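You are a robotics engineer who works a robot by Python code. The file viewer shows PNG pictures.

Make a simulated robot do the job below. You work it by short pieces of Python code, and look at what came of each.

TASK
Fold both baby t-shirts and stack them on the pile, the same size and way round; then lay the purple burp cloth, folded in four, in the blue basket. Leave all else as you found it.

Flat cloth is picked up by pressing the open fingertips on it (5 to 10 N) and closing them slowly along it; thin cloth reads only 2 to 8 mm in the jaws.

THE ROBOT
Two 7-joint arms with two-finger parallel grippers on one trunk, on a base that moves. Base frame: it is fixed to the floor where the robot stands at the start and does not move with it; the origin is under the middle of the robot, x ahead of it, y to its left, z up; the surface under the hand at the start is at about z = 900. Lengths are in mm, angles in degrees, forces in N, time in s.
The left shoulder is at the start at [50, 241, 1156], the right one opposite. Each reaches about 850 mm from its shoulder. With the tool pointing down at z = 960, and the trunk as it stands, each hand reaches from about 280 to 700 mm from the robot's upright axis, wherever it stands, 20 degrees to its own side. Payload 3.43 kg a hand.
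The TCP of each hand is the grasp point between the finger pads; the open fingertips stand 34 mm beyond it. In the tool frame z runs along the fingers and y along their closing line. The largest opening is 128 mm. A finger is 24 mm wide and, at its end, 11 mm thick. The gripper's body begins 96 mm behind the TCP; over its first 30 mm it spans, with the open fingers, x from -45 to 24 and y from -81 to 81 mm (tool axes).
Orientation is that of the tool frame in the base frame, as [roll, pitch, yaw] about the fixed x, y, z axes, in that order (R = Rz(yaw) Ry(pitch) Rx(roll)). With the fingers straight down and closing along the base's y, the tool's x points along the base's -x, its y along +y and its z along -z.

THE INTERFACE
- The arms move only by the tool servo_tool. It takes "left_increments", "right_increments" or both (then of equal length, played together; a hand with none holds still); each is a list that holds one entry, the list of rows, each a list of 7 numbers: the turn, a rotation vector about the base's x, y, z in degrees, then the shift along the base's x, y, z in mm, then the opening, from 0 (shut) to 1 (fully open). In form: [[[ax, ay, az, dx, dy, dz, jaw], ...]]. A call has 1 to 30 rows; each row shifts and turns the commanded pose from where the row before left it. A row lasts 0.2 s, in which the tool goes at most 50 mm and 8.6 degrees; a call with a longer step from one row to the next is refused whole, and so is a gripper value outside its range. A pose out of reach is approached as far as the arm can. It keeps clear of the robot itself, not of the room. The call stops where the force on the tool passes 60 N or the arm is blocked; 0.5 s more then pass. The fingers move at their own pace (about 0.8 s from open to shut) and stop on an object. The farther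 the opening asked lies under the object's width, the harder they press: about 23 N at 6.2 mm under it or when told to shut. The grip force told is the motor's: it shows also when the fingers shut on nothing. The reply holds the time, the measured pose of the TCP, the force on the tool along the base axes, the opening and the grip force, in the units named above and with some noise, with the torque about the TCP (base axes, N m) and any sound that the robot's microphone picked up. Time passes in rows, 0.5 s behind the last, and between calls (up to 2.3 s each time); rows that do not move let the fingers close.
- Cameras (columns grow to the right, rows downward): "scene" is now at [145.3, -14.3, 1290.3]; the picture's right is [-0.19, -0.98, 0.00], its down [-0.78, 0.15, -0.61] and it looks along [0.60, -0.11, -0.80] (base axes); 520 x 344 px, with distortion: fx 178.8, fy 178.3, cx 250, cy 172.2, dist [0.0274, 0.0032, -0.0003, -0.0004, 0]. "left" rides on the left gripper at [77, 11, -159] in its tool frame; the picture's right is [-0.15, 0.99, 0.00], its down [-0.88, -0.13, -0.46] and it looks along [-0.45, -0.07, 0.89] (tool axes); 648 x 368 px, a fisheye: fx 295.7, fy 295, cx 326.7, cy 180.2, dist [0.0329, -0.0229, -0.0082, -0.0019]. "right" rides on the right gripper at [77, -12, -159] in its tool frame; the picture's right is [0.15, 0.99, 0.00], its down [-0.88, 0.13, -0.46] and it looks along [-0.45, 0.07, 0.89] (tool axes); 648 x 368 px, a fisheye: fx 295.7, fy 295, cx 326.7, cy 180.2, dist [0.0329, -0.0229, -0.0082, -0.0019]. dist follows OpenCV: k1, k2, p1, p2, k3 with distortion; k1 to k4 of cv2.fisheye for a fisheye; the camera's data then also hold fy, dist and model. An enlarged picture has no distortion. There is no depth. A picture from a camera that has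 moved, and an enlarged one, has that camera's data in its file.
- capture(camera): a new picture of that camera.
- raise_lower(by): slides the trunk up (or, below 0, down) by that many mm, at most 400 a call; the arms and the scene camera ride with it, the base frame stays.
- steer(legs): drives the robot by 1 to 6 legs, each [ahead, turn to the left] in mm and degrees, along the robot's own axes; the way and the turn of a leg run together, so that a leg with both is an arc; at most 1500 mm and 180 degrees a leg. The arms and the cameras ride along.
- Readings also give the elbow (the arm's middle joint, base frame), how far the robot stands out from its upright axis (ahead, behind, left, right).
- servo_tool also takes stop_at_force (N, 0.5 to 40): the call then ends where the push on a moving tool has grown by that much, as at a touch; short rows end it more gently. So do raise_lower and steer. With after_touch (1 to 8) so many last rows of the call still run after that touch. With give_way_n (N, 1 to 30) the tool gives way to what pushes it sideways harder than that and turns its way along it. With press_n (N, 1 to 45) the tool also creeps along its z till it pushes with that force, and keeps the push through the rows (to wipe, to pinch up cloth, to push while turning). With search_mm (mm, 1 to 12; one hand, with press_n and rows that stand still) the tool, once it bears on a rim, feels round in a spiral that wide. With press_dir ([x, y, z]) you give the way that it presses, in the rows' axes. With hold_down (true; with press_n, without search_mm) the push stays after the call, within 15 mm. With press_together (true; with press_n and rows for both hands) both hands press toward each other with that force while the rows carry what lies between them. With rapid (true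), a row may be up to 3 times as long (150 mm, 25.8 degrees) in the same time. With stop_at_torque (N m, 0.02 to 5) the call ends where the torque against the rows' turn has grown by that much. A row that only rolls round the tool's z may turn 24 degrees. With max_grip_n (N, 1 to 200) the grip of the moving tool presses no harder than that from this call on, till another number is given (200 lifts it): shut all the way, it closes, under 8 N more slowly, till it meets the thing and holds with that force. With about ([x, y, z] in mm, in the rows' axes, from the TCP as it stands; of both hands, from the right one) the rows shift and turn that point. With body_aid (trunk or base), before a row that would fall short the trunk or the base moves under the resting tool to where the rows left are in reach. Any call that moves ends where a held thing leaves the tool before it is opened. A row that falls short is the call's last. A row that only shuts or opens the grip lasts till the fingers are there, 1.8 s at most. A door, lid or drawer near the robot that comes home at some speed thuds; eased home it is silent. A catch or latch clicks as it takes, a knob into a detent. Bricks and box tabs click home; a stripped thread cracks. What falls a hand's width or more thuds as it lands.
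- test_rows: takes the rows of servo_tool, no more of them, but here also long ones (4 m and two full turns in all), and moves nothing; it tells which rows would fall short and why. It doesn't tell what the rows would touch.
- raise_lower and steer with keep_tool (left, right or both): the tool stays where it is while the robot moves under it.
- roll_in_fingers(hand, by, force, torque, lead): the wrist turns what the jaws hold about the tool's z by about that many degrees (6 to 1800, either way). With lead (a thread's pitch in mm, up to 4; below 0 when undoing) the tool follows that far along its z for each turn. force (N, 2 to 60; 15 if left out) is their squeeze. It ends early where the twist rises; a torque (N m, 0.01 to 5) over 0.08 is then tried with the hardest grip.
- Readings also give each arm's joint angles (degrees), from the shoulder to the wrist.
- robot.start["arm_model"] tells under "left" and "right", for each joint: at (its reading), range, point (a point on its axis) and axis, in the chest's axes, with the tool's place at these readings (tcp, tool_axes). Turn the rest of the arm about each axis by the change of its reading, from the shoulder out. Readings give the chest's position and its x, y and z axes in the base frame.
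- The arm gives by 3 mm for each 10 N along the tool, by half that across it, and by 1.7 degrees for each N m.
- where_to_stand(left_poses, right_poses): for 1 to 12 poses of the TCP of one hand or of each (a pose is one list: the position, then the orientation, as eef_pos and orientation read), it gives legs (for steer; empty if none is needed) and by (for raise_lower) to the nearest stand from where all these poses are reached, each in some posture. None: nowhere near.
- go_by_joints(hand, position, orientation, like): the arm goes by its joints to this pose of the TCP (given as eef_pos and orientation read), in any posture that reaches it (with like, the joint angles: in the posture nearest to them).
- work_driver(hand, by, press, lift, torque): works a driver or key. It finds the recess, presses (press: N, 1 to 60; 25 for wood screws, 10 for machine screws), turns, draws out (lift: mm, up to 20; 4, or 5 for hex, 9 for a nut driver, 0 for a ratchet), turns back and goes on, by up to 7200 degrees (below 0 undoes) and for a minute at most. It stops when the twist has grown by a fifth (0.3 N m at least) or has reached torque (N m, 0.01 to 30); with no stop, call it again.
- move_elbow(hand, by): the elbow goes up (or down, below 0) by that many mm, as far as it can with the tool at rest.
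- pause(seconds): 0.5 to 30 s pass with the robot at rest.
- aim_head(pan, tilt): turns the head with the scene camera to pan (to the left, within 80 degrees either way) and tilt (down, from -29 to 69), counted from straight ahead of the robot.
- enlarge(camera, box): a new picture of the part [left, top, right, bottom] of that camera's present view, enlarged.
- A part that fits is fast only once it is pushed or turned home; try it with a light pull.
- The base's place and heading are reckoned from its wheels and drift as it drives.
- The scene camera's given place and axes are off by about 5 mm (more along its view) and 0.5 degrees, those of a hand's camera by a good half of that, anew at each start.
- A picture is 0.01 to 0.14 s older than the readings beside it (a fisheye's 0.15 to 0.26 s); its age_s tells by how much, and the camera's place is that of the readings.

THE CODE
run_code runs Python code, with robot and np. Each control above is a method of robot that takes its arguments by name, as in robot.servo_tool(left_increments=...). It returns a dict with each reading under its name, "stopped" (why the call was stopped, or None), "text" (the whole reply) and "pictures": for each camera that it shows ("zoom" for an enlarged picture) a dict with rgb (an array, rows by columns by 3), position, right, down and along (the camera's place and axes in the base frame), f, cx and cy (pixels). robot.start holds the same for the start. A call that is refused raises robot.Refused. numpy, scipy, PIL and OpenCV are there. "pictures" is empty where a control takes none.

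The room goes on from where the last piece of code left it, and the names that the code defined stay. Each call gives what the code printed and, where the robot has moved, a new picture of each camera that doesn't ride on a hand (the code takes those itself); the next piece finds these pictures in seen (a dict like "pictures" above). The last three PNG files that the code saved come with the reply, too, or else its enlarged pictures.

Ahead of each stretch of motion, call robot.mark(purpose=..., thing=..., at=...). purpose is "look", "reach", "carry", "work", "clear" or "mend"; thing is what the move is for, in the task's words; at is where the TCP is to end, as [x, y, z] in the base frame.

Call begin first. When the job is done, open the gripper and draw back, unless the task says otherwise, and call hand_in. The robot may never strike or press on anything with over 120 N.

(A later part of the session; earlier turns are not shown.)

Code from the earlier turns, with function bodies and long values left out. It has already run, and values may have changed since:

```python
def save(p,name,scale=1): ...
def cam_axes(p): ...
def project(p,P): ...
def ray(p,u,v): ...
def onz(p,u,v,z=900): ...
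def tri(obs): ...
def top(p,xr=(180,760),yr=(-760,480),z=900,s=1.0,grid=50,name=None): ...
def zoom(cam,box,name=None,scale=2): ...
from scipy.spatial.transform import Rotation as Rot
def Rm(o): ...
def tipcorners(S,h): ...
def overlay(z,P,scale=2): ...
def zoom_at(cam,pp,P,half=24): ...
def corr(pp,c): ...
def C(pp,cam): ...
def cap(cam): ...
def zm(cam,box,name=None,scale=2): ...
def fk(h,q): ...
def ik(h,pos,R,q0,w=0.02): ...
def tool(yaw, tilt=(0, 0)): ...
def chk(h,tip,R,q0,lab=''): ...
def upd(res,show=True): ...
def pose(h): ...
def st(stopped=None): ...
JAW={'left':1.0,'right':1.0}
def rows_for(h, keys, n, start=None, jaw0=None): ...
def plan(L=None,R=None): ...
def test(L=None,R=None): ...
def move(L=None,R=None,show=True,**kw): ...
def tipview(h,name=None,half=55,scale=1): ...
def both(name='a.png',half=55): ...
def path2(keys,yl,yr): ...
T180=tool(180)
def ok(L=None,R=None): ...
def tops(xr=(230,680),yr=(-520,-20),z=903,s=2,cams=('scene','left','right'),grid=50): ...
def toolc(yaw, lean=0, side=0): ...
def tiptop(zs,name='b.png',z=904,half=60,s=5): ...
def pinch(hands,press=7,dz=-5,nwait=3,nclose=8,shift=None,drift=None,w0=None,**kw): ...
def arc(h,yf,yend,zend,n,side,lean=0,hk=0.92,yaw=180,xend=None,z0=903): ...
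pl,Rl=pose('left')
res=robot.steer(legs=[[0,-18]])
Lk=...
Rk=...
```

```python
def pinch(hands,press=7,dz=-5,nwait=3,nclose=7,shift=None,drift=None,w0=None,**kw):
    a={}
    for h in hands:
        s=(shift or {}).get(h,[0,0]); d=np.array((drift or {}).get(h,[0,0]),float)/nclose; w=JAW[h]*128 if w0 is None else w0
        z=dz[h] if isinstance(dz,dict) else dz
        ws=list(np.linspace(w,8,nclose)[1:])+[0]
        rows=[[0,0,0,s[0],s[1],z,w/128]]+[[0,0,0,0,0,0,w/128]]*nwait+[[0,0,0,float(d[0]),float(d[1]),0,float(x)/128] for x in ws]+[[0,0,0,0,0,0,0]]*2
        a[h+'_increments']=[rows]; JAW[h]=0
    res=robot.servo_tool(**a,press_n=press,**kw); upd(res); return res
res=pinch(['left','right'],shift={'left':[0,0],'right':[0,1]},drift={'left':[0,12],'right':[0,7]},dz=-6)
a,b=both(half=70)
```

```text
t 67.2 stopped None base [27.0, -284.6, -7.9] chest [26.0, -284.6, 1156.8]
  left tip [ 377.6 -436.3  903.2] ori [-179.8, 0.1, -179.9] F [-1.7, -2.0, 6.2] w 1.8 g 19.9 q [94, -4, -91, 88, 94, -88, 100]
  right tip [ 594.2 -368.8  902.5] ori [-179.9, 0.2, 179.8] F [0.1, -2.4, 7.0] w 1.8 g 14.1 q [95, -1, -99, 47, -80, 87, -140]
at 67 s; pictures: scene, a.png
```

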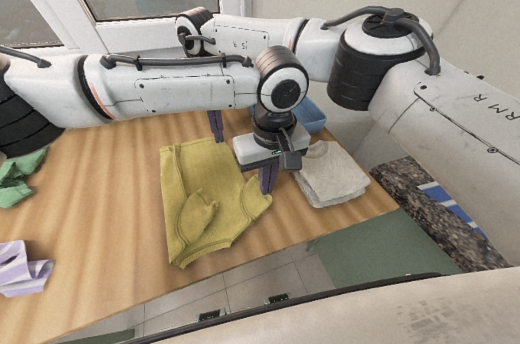

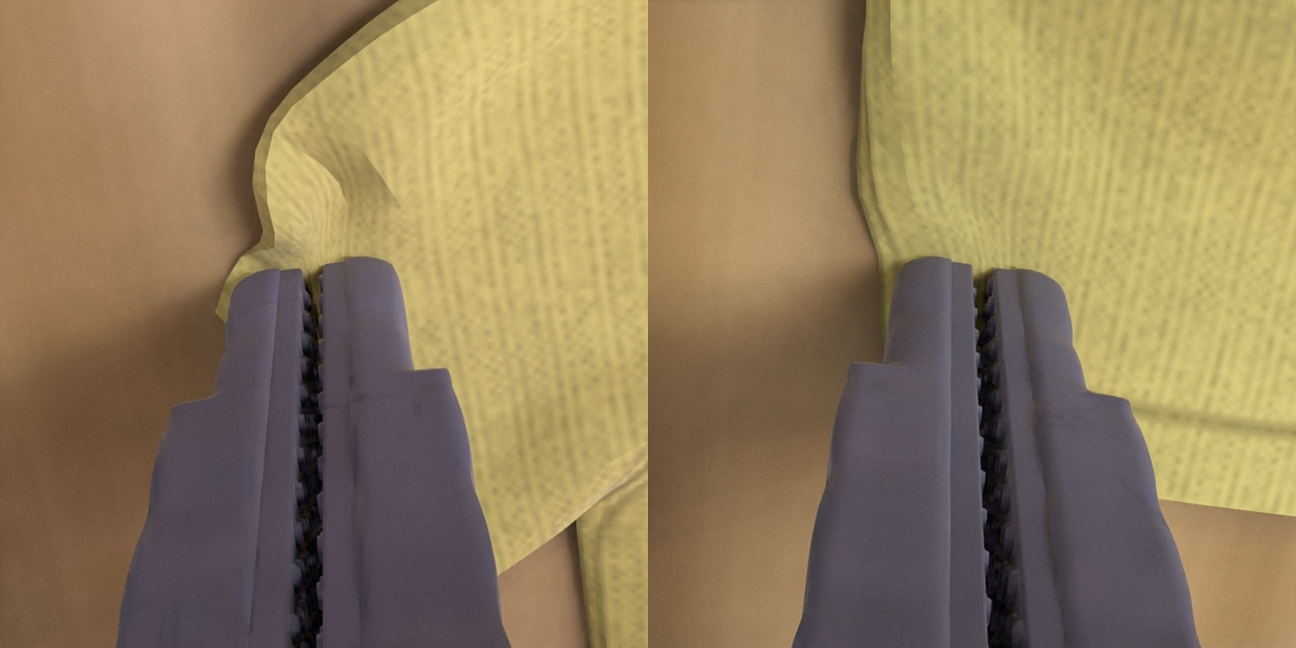

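```python
pl,_=pose('left'); pr,_=pose('right')
Lk=[(5,[378,-418,955],toolc(180,0,-4),0)]; Rk=[(5,[594,-362,928],toolc(180,2,-2),0)]
robot.mark(purpose='work',thing='yellow baby t-shirt',at=[378,-250,955])
move(Lk,Rk); a,b=both(half=90); zm('scene',[170,115,320,230],'b.png')
```

```text
t 68.7 stopped None base [27.0, -284.6, -7.9] chest [27.0, -284.5, 1156.8]
  left tip [ 378.5 -416.8  952.2] ori [-176.4, -0.4, 180.0] F [-0.3, -0.9, -1.1] w 1.8 g 19.8 q [97, 2, -86, 94, 97, -90, 100]
  right tip [ 593.8 -360.8  924. ] ori [-178.4, 1.8, -179.9] F [0.9, 0.5, -2.0] w 1.6 g 14.3 q [98, -2, -98, 49, -81, 88, -138]
at 69 s; pictures: scene, a.png, b.png
```

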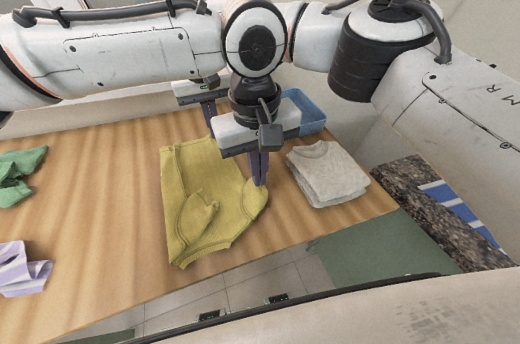

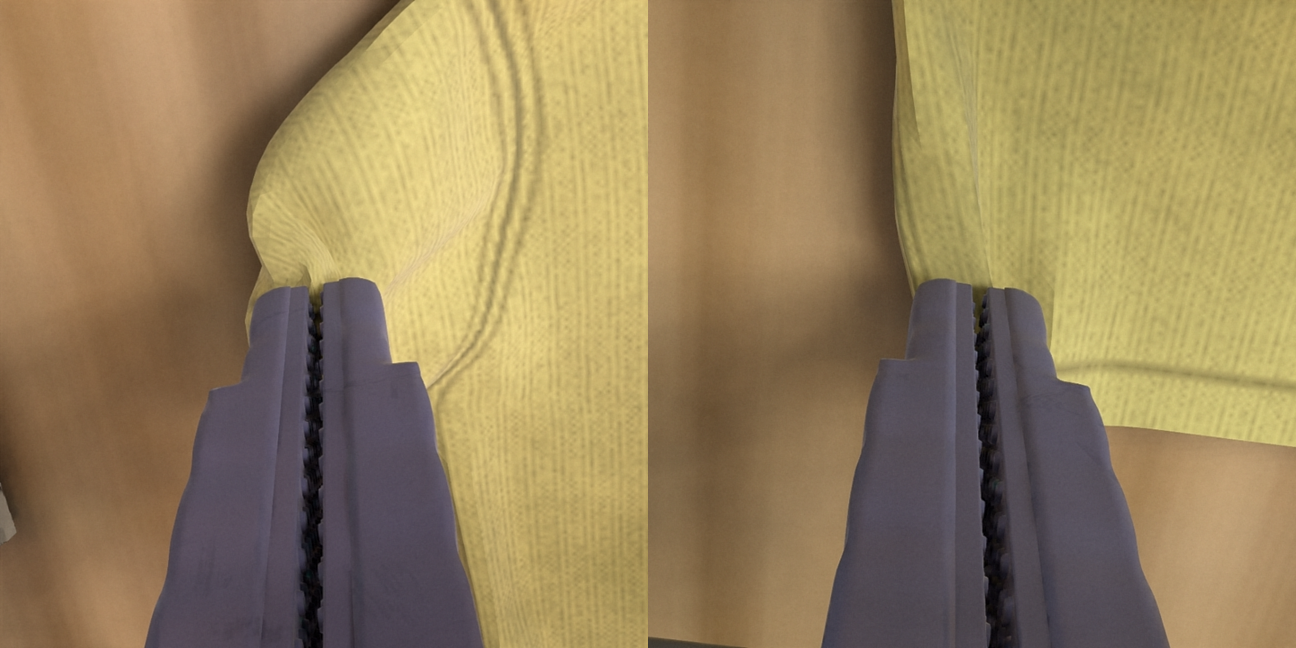

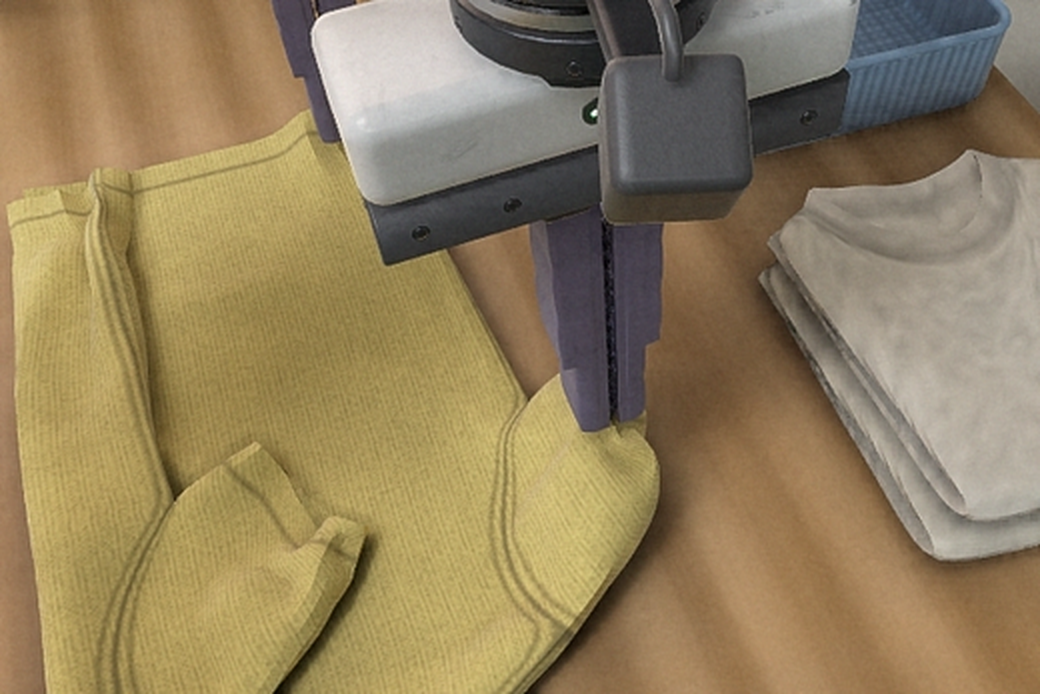

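```python
Lk=[(4,[378,-352,993],toolc(180,0,-10),0),(8,[378,-285,972],toolc(180,0,-17),0),(12,[378,-252,926],toolc(180,0,-22),0)]
Rk=[(4,[594,-343,938],toolc(180,4,-4),0),(8,[594,-320,933],toolc(180,6,-7),0),(12,[594,-306,919],toolc(180,7,-9),0)]
if ok(Lk,Rk):
    move(Lk,Rk); zs=zm('scene',[150,120,290,275],'b.png'); V=tops(cams=('right',),xr=(230,680),yr=(-560,-140),grid=20,z=908); top(zs,xr=(240,660),yr=(-500,-140),z=908,s=2.5,name='c.png',grid=20);
```

```text
every row is in reach
t 71.9 stopped None base [27.0, -284.6, -7.9] chest [27.0, -284.5, 1155.7]
  left tip [ 378.1 -251.8  925.7] ori [-157.8, 0.1, -180.0] F [-0.7, -0.3, 1.9] w 1.8 g 19.9 q [84, 52, -79, 132, 92, -75, 88]
  right tip [ 593.9 -306.1  918.8] ori [-170.5, 6.9, -179.8] F [1.4, 0.4, -0.1] w 1.6 g 14.1 q [98, -16, -102, 41, -85, 89, -132]
at 72 s; pictures: scene, b.png, a.png, c.png
```

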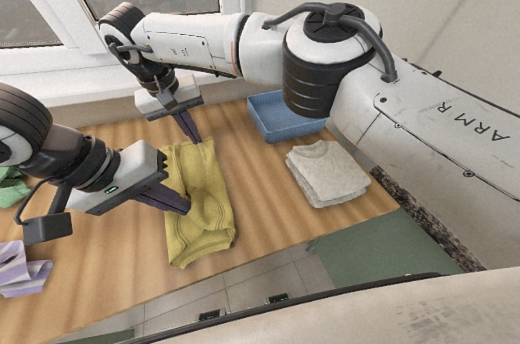

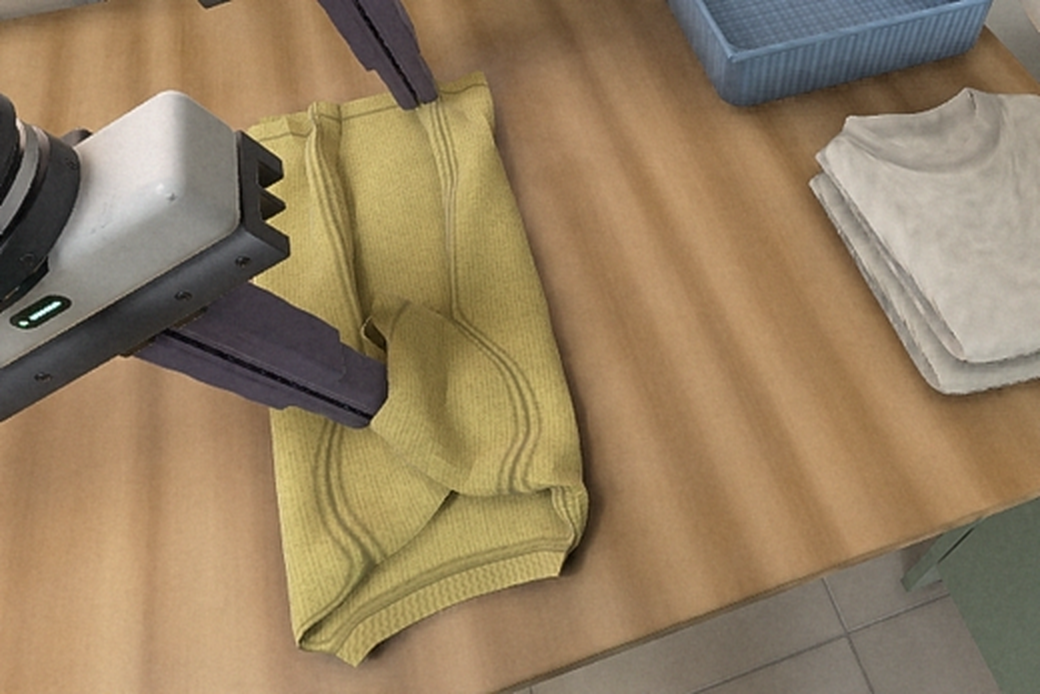

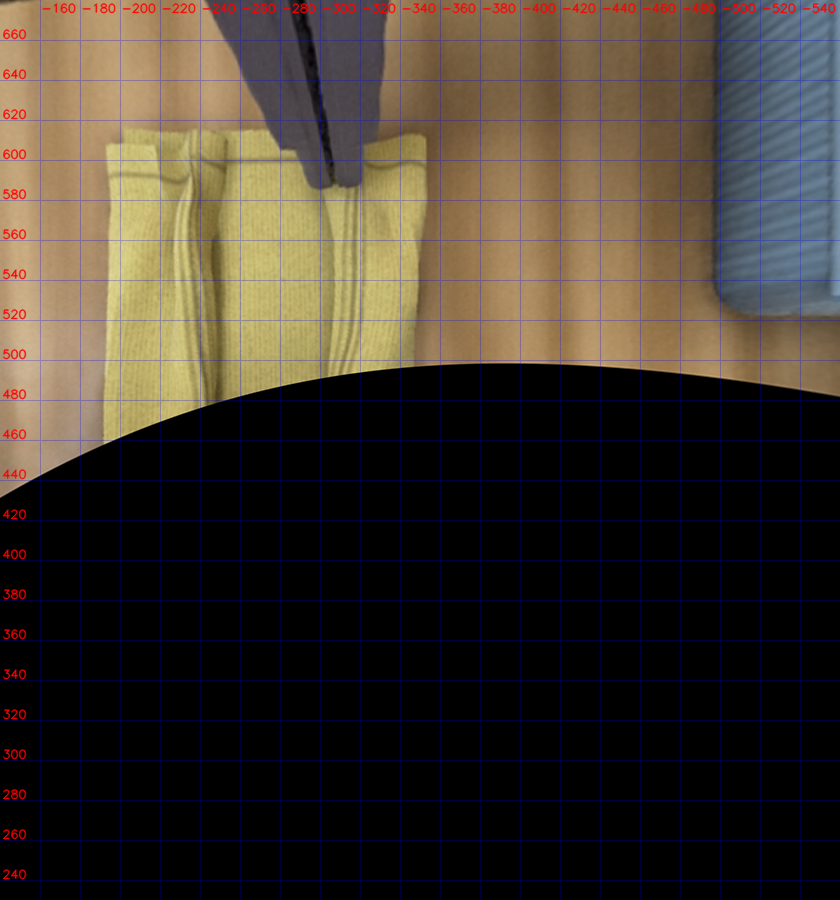

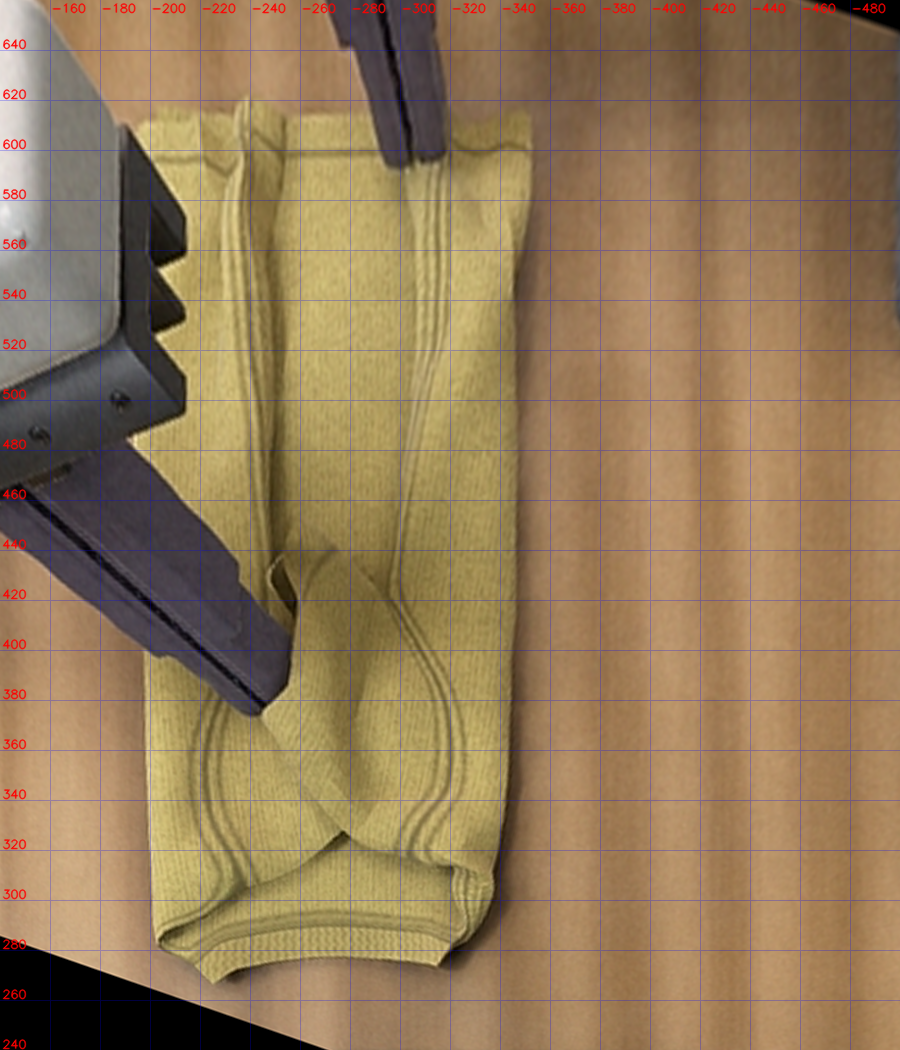

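```python
pl,Rl=pose('left'); pr,Rr=pose('right')
Lk=[(3,pl+[-2,-5,-3],None,0),(7,pl+[-2,2,0],None,16),(11,pl+[-2,36,6],toolc(180,0,-15),16),(16,pl+[-10,80,80],toolc(170,0,0),30)]
Rk=[(3,pr+[0,12,-4],toolc(180,7,-6),0),(7,pr+[0,17,-3],toolc(180,7,-4),18),(11,pr+[0,40,-2],toolc(180,7,2),18),(16,pr+[-10,10,75],toolc(170,6,4),30)]
if ok(Lk,Rk):
    robot.mark(purpose='clear',thing='yellow baby t-shirt',at=[368,-172,1040])
    move(Lk,Rk); zs=zm('scene',[150,120,290,275],'b.png'); save(cap('left'),'a.png',2); top(zs,xr=(240,660),yr=(-400,-140),z=908,s=2.5,name='c.png',grid=20);
```

```text
every row is in reach
t 75.7 stopped None base [27.0, -284.6, -7.9] chest [27.0, -284.5, 1155.3]
  left tip [ 368.  -172.3 1005.8] ori [-179.9, 0.3, 170.2] F [-0.3, -1.3, 0.6] w 29.7 g 0.0 q [101, 45, -76, 127, 110, -102, 83]
  right tip [ 584.3 -296.3  993.8] ori [176.0, 6.1, 169.9] F [-0.4, 1.0, -1.6] w 30.4 g 0.1 q [104, -5, -93, 52, -79, 88, -121]
at 76 s; pictures: scene, b.png, a.png, c.png
```

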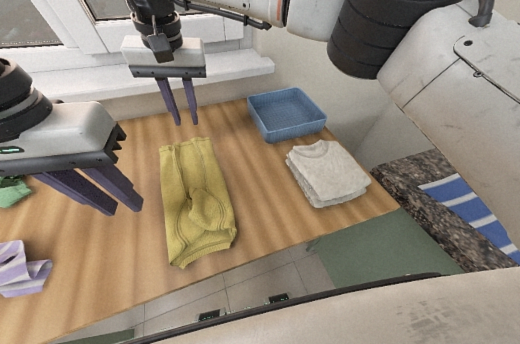

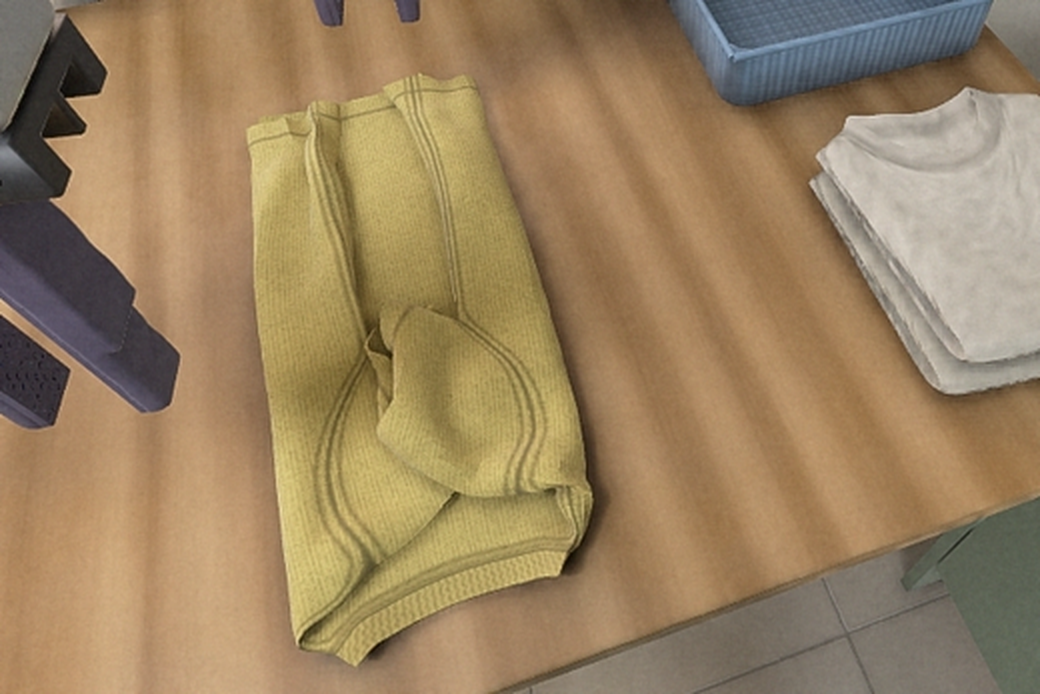

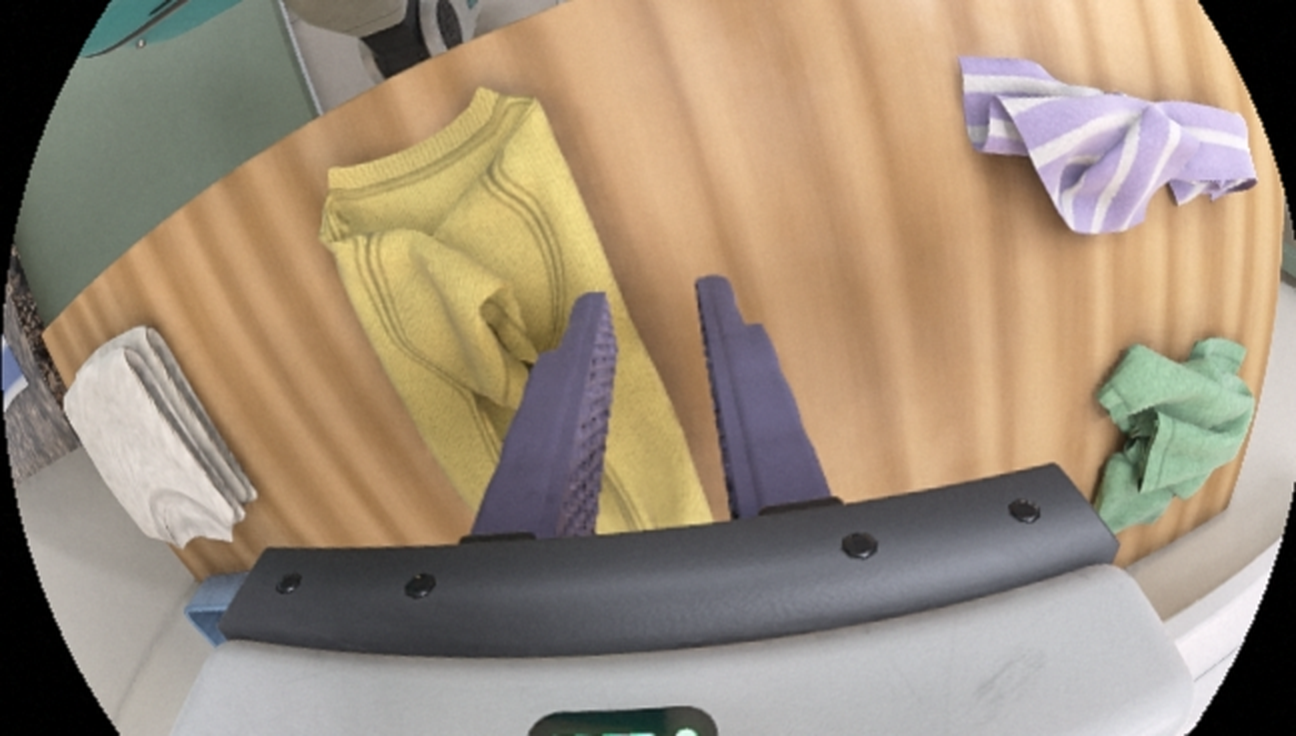

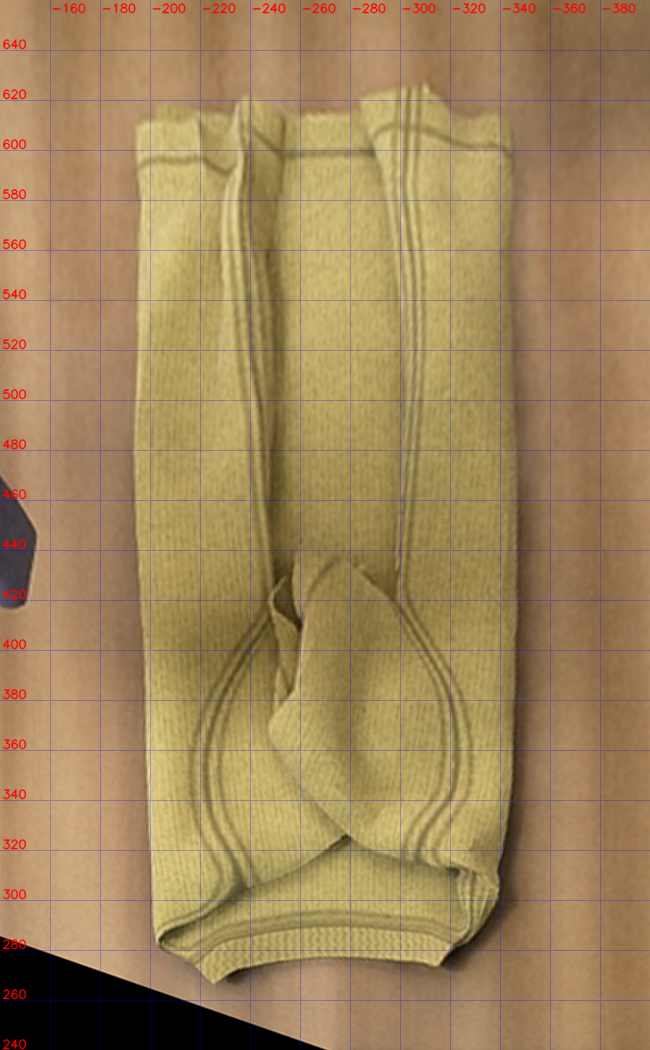

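```python
def chain(segs):
    # test several segments as one list of long rows (key poses only)
    a={}
    for h in('left','right'):
        p0,R0=pose(h); tp=p0-34*R0[:,2]; Rp=R0; rows=[]
        for sg in segs:
            if h in sg: pp,R=sg[h]; t=np.array(pp,float)-34*R[:,2]
            else: t,R=tp,Rp
            rows.append([float(v) for v in(*np.degrees(Rot.from_matrix(R@Rp.T).as_rotvec()),*(t-tp),0.25)]); tp,Rp=t,R
        a[h+'_increments']=[rows]
    t=robot.test_rows(**a); print(t['text']); return t
for ln in(3,6,9):
    print(ln)
    chain([{'left':([590,-190,970],toolc(90,ln)),'right':([590,-350,970],toolc(90,-ln))},
           {'left':([598,-208,905],toolc(90,ln)),'right':([598,-331,905],toolc(90,-ln))},
           {'left':([610,-208,930],toolc(90,ln,10)),'right':([610,-331,930],toolc(90,-ln,10))},
           {'left':([470,-208,1040],toolc(90,ln,10)),'right':([470,-331,1040],toolc(90,-ln,10))},
           {'left':([320,-208,930],toolc(90,ln,0)),'right':([320,-331,930],toolc(90,-ln,0))},
           {'left':([290,-208,930],toolc(90,ln,-5)),'right':([290,-331,930],toolc(90,-ln,-5))}])
zs=zm('scene',[150,120,290,275]); zl=zm('left',[150,35,330,215],'a.png',1.5); zr=zm('right',[230,30,480,240],'b.png',1.5)
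```

```text
3
every row is in reach
6
every row is in reach
9
every row is in reach
at 76 s; pictures: scene, a.png, b.png
```

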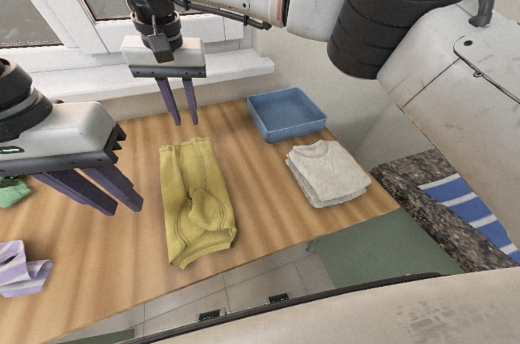

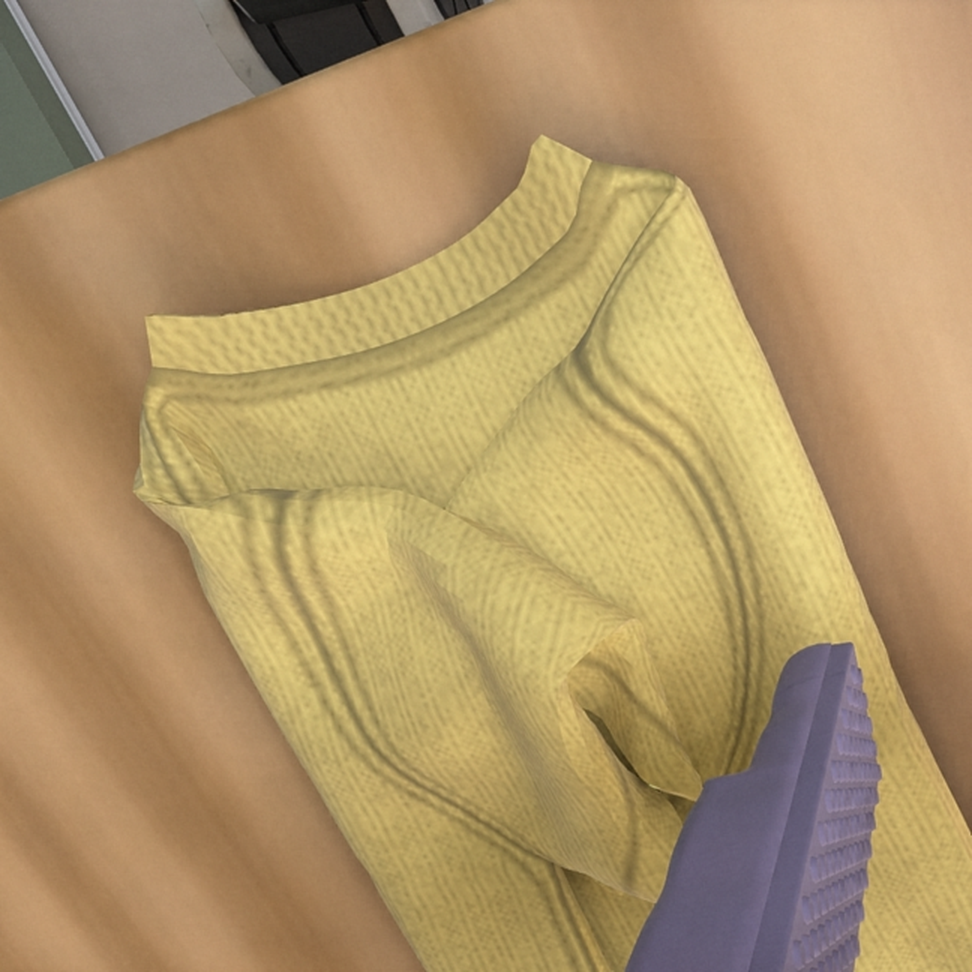

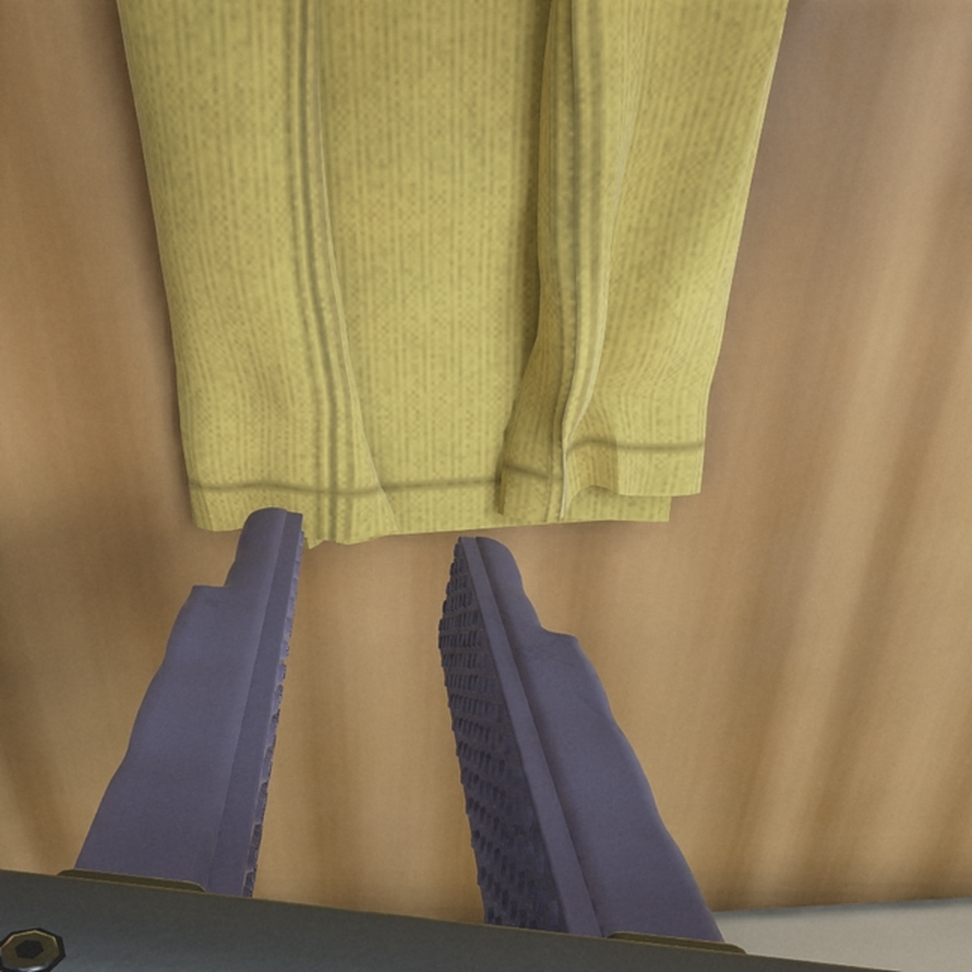

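```python
for sp in(40,80,100):
    print(sp,end=' ')
    chain([{'left':([450,-270+sp/2,1000],toolc(90,0)),'right':([450,-270-sp/2,1000],toolc(90,0))}])
print('sleeve top',tri([(zs,378/2,432/2),(zl,638/1.5,622/1.5)]))
print('hemL corner',tri([(zs,247/2,128/2),(zr,702/1.5,494/1.5)]),'hemR',tri([(zs,470/2,75/2),(zr,205/1.5,530/1.5)]))
top(zr,xr=(540,660),yr=(-370,-170),z=908,s=5,grid=20,name='a.png');
```

```text
40 left hand would fall short: row 1 (row 1: the arm would meet the other arm; short by 50.0 mm and 36.0 degrees; another posture of the arm reaches the last pose; with body_aid the robot looks for a place from which the rows are in reach)
right hand would fall short: row 1 (row 1: the arm would meet the other arm; short by 48.0 mm and 30.0 degrees; another posture of the arm reaches the last pose; with body_aid the robot looks for a place from which the rows are in reach)
80 every row is in reach
100 left hand would fall short: row 1 (row 1: the arm would meet the other arm; short by 27.0 mm and 23.0 degrees; another posture of the arm reaches the last pose; with body_aid the robot looks for a place from which the rows are in reach)
right hand would fall short: row 1 (row 1: the arm would meet the other arm; short by 30.0 mm and 18.0 degrees; another posture of the arm reaches the last pose; with body_aid the robot looks for a place from which the rows are in reach)
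sleeve top (array([ 363.49, -249.86,  916.65]), [0.0565436917032346, 0.056543691703193934])
hemL corner (array([ 604.88, -195.56,  912.4 ]), [1.1185761514568087, 1.1185761514568766]) hemR (array([ 611.95, -342.48,  907.59]), [0.8256020985300333, 0.8256020985301136])
at 76 s; pictures: scene, a.png
```

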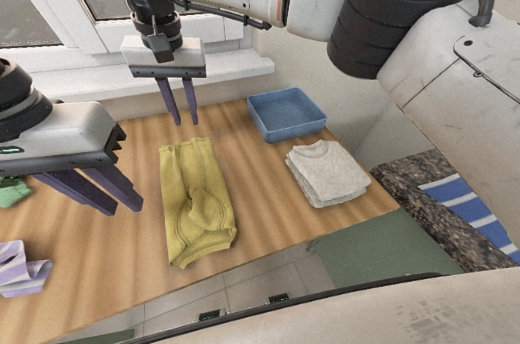

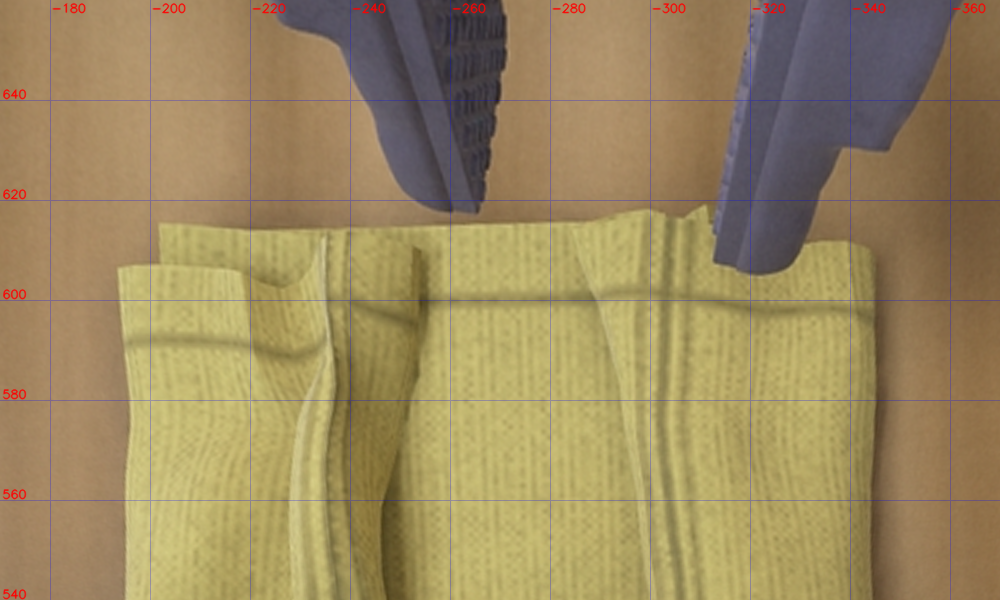

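```python
RL,RR=toolc(90,9),toolc(90,-9)
Lk=[(12,[572,-180,975],toolc(100,9),32),(17,[587,-209,915],RL,32)]
Rk=[(6,[585,-350,990],toolc(136,-2,2),32),(12,[588,-350,965],toolc(100,-9),32),(17,[590,-331,915],RR,32)]
if ok(Lk,Rk):
    robot.mark(purpose='reach',thing='yellow baby t-shirt',at=[587,-204,938])
    move(Lk,Rk); a,b=both(half=70); tiptop({'left':a,'right':b},z=908)
```

```text
every row is in reach
t 80.0 stopped None base [27.0, -284.6, -7.9] chest [26.9, -284.6, 1156.3]
  left tip [ 587.  -209.3  914.7] ori [179.8, 8.8, 89.6] F [-1.4, 0.0, 1.8] w 31.5 g 0.0 q [86, 33, -79, 81, 90, -91, -35]
  right tip [ 590.  -330.6  915.2] ori [-180.0, -9.1, 89.9] F [0.1, 0.2, 0.3] w 30.4 g 0.0 q [96, 0, -97, 50, -74, 83, -49]
at 80 s; pictures: scene, a.png, b.png
```

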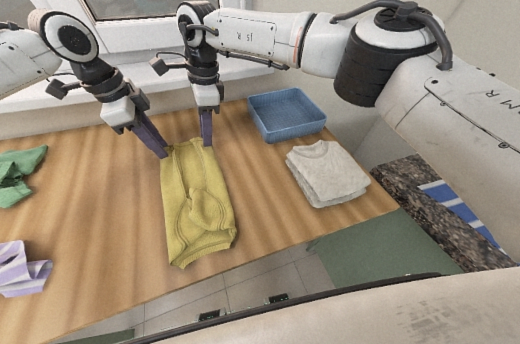

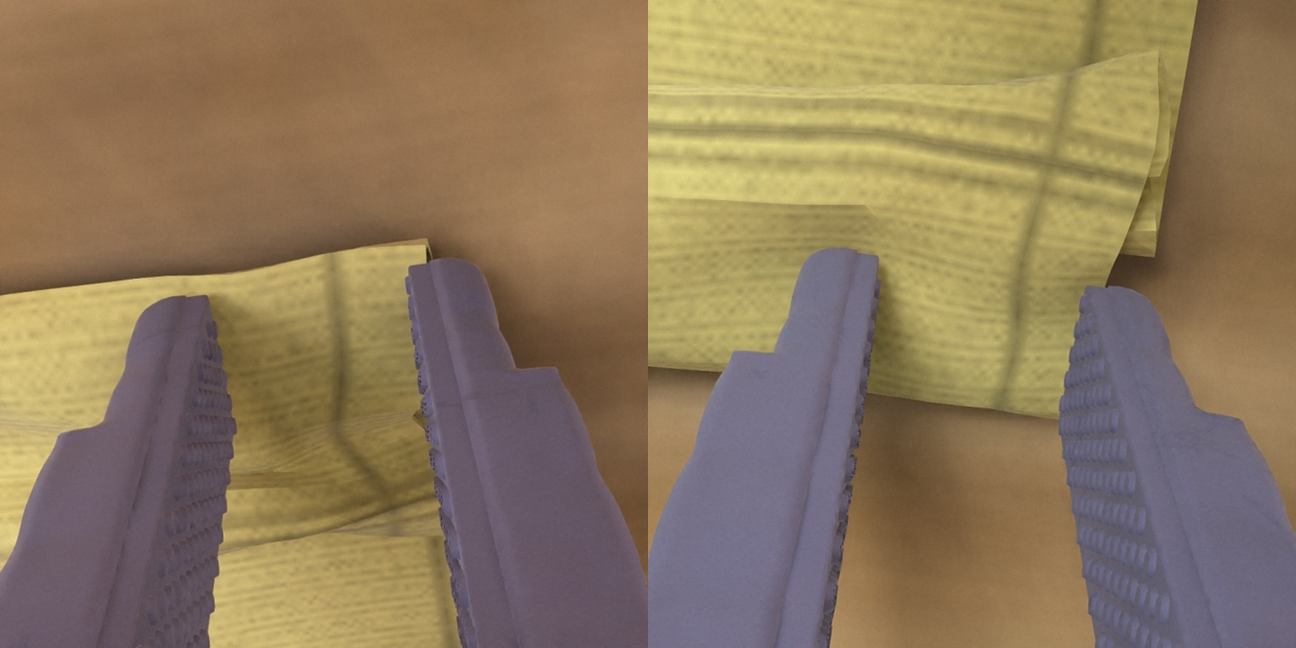

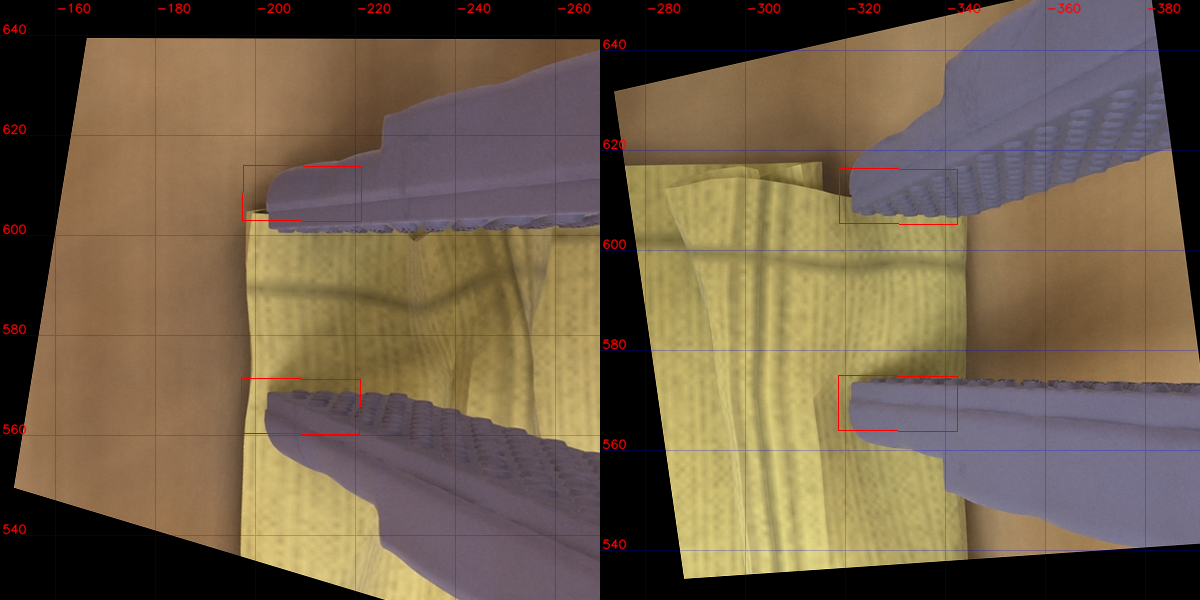

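```python
def pinch2(spec,press=9,nwait=4,nclose=6,ndown=2,**kw):
    # spec: hand -> (tip xyz just at the cloth, R); closes symmetrically and slowly
    a={}
    for h,(pp,R) in spec.items():
        w=JAW[h]*128; rows=rows_for(h,[(ndown,pp,R,None)],ndown)
        ws=list(np.linspace(w,7,nclose)[1:])+[0]
        rows+=[[0,0,0,0,0,0,w/128]]*nwait+[[0,0,0,0,0,0,float(x)/128] for x in ws]+[[0,0,0,0,0,0,0]]
        a[h+'_increments']=[rows]; JAW[h]=0
    res=robot.servo_tool(**a,press_n=press,**kw); upd(res); return res
RL,RR=toolc(90,10),toolc(90,-10)
res=pinch2({'left':([583,-211,908],RL),'right':([588,-322,908],RR)})
a,b=both(half=70)
```

```text
t 89.5 stopped None base [27.0, -284.6, -7.9] chest [25.5, -284.5, 1156.3]
  left tip [ 582.6 -212.2  905.2] ori [179.9, 10.3, 89.9] F [0.4, 1.2, 9.4] w 6.7 g 2.7 q [84, 34, -78, 82, 90, -89, -35]
  right tip [ 587.7 -320.2  904. ] ori [179.4, -9.8, 89.9] F [-0.6, -1.3, 7.6] w 6.2 g 2.7 q [95, 0, -97, 51, -75, 81, -48]
at 90 s; pictures: scene, a.png
```

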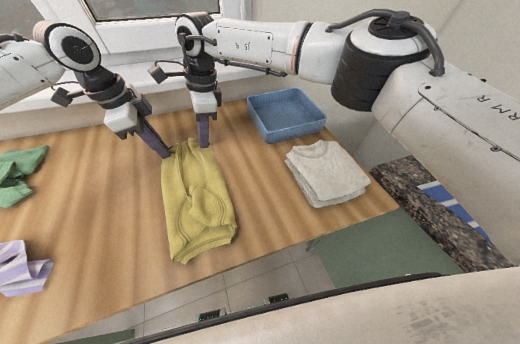

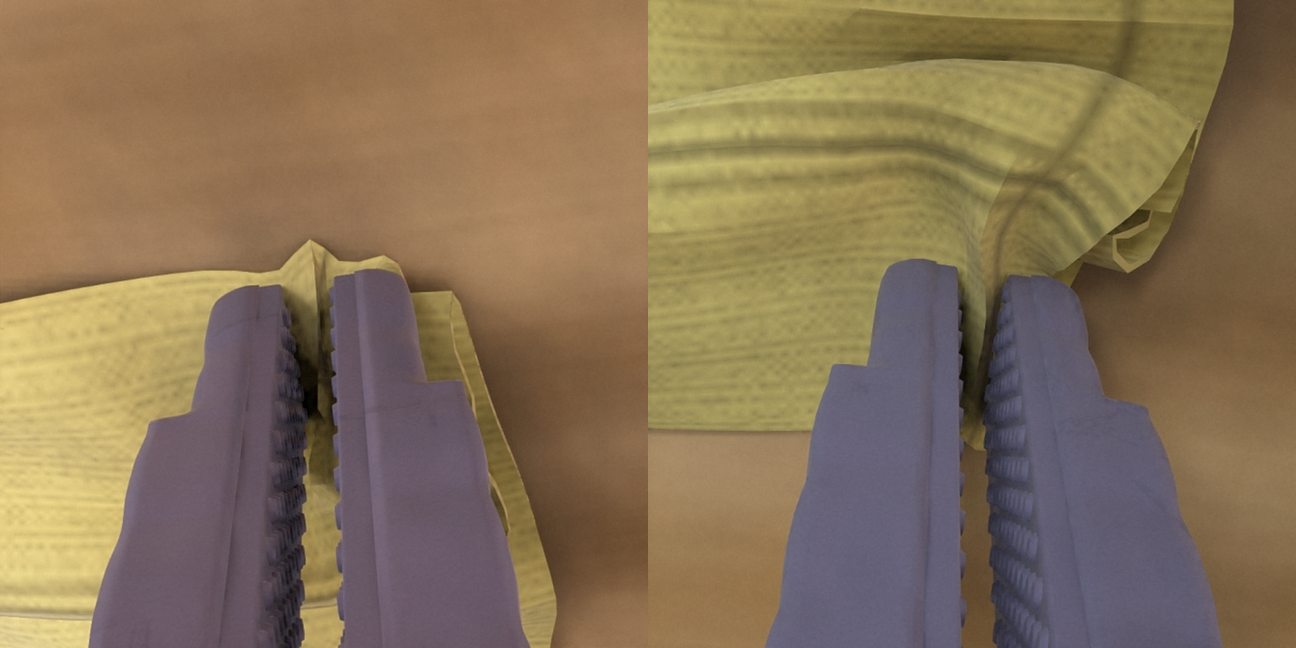

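```python
def xarc(keys,yl,yr,ln=10):
    return [(t,[x,yl,z],toolc(90,ln,sd),j) for t,x,z,sd,j in keys],[(t,[x+dx,yr,z],toolc(90,-ln,sd),j) for t,x,z,sd,j in keys]
dx=4
Lk,Rk=xarc([(2,581,918,0,0),(7,542,1000,5,0),(12,445,1037,8,0),(17,350,1000,5,0),(22,312,928,0,0)],-211,-322)
if ok(Lk,Rk):
    robot.mark(purpose='work',thing='yellow baby t-shirt',at=[312,-205,961])
    move(Lk,Rk); save(cap('left'),'a.png',2); save(cap('right'),'b.png',2)
```

```text
every row is in reach
t 94.4 stopped None base [27.0, -284.6, -7.9] chest [26.9, -284.5, 1156.3]
  left tip [ 312.5 -210.5  922.4] ori [-179.9, 10.0, 90.3] F [0.3, -0.7, 1.0] w 2.3 g 23.4 q [85, 48, -77, 143, 94, -89, 13]
  right tip [ 316.4 -322.5  922.7] ori [-179.8, -10.2, 90.4] F [1.1, -0.2, 1.0] w 3.2 g 22.9 q [105, 22, -97, 124, -79, 71, 2]
at 94 s; pictures: scene, a.png, b.png
```

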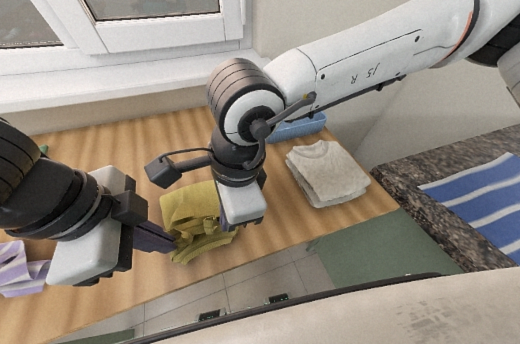

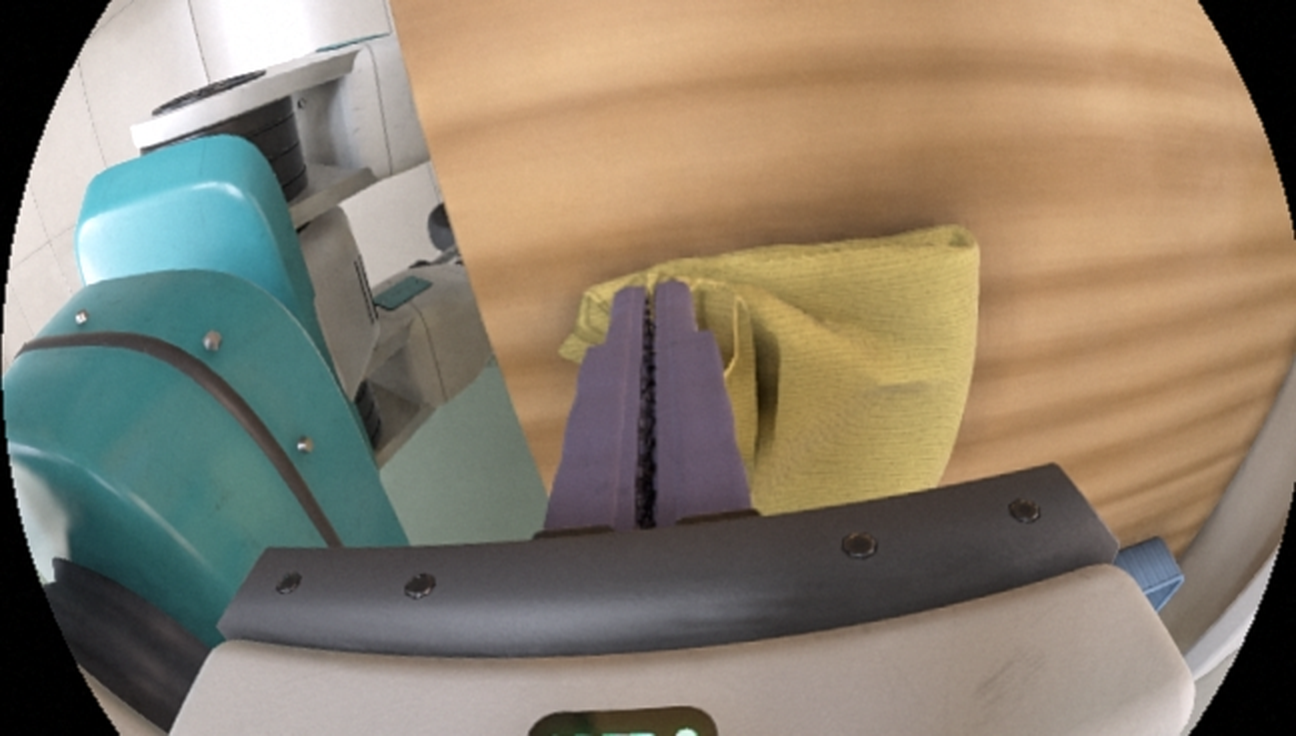

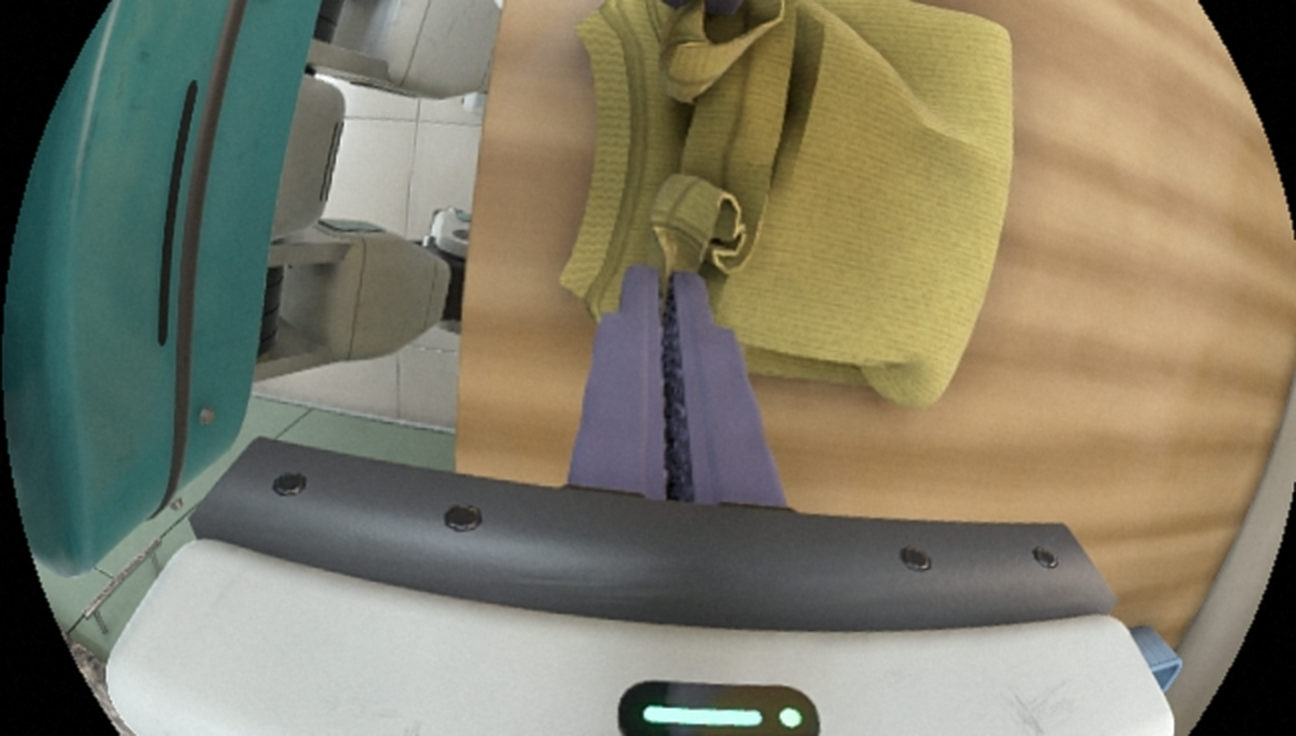

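```python
zs=zm('scene',[145,170,255,275],'a.png'); zr=zm('right',[270,0,520,210],'b.png',1.5); top(zs,xr=(250,480),yr=(-380,-160),z=915,s=4,grid=20,name='c.png');
```

```text
at 94 s; pictures: a.png, b.png, c.png
```

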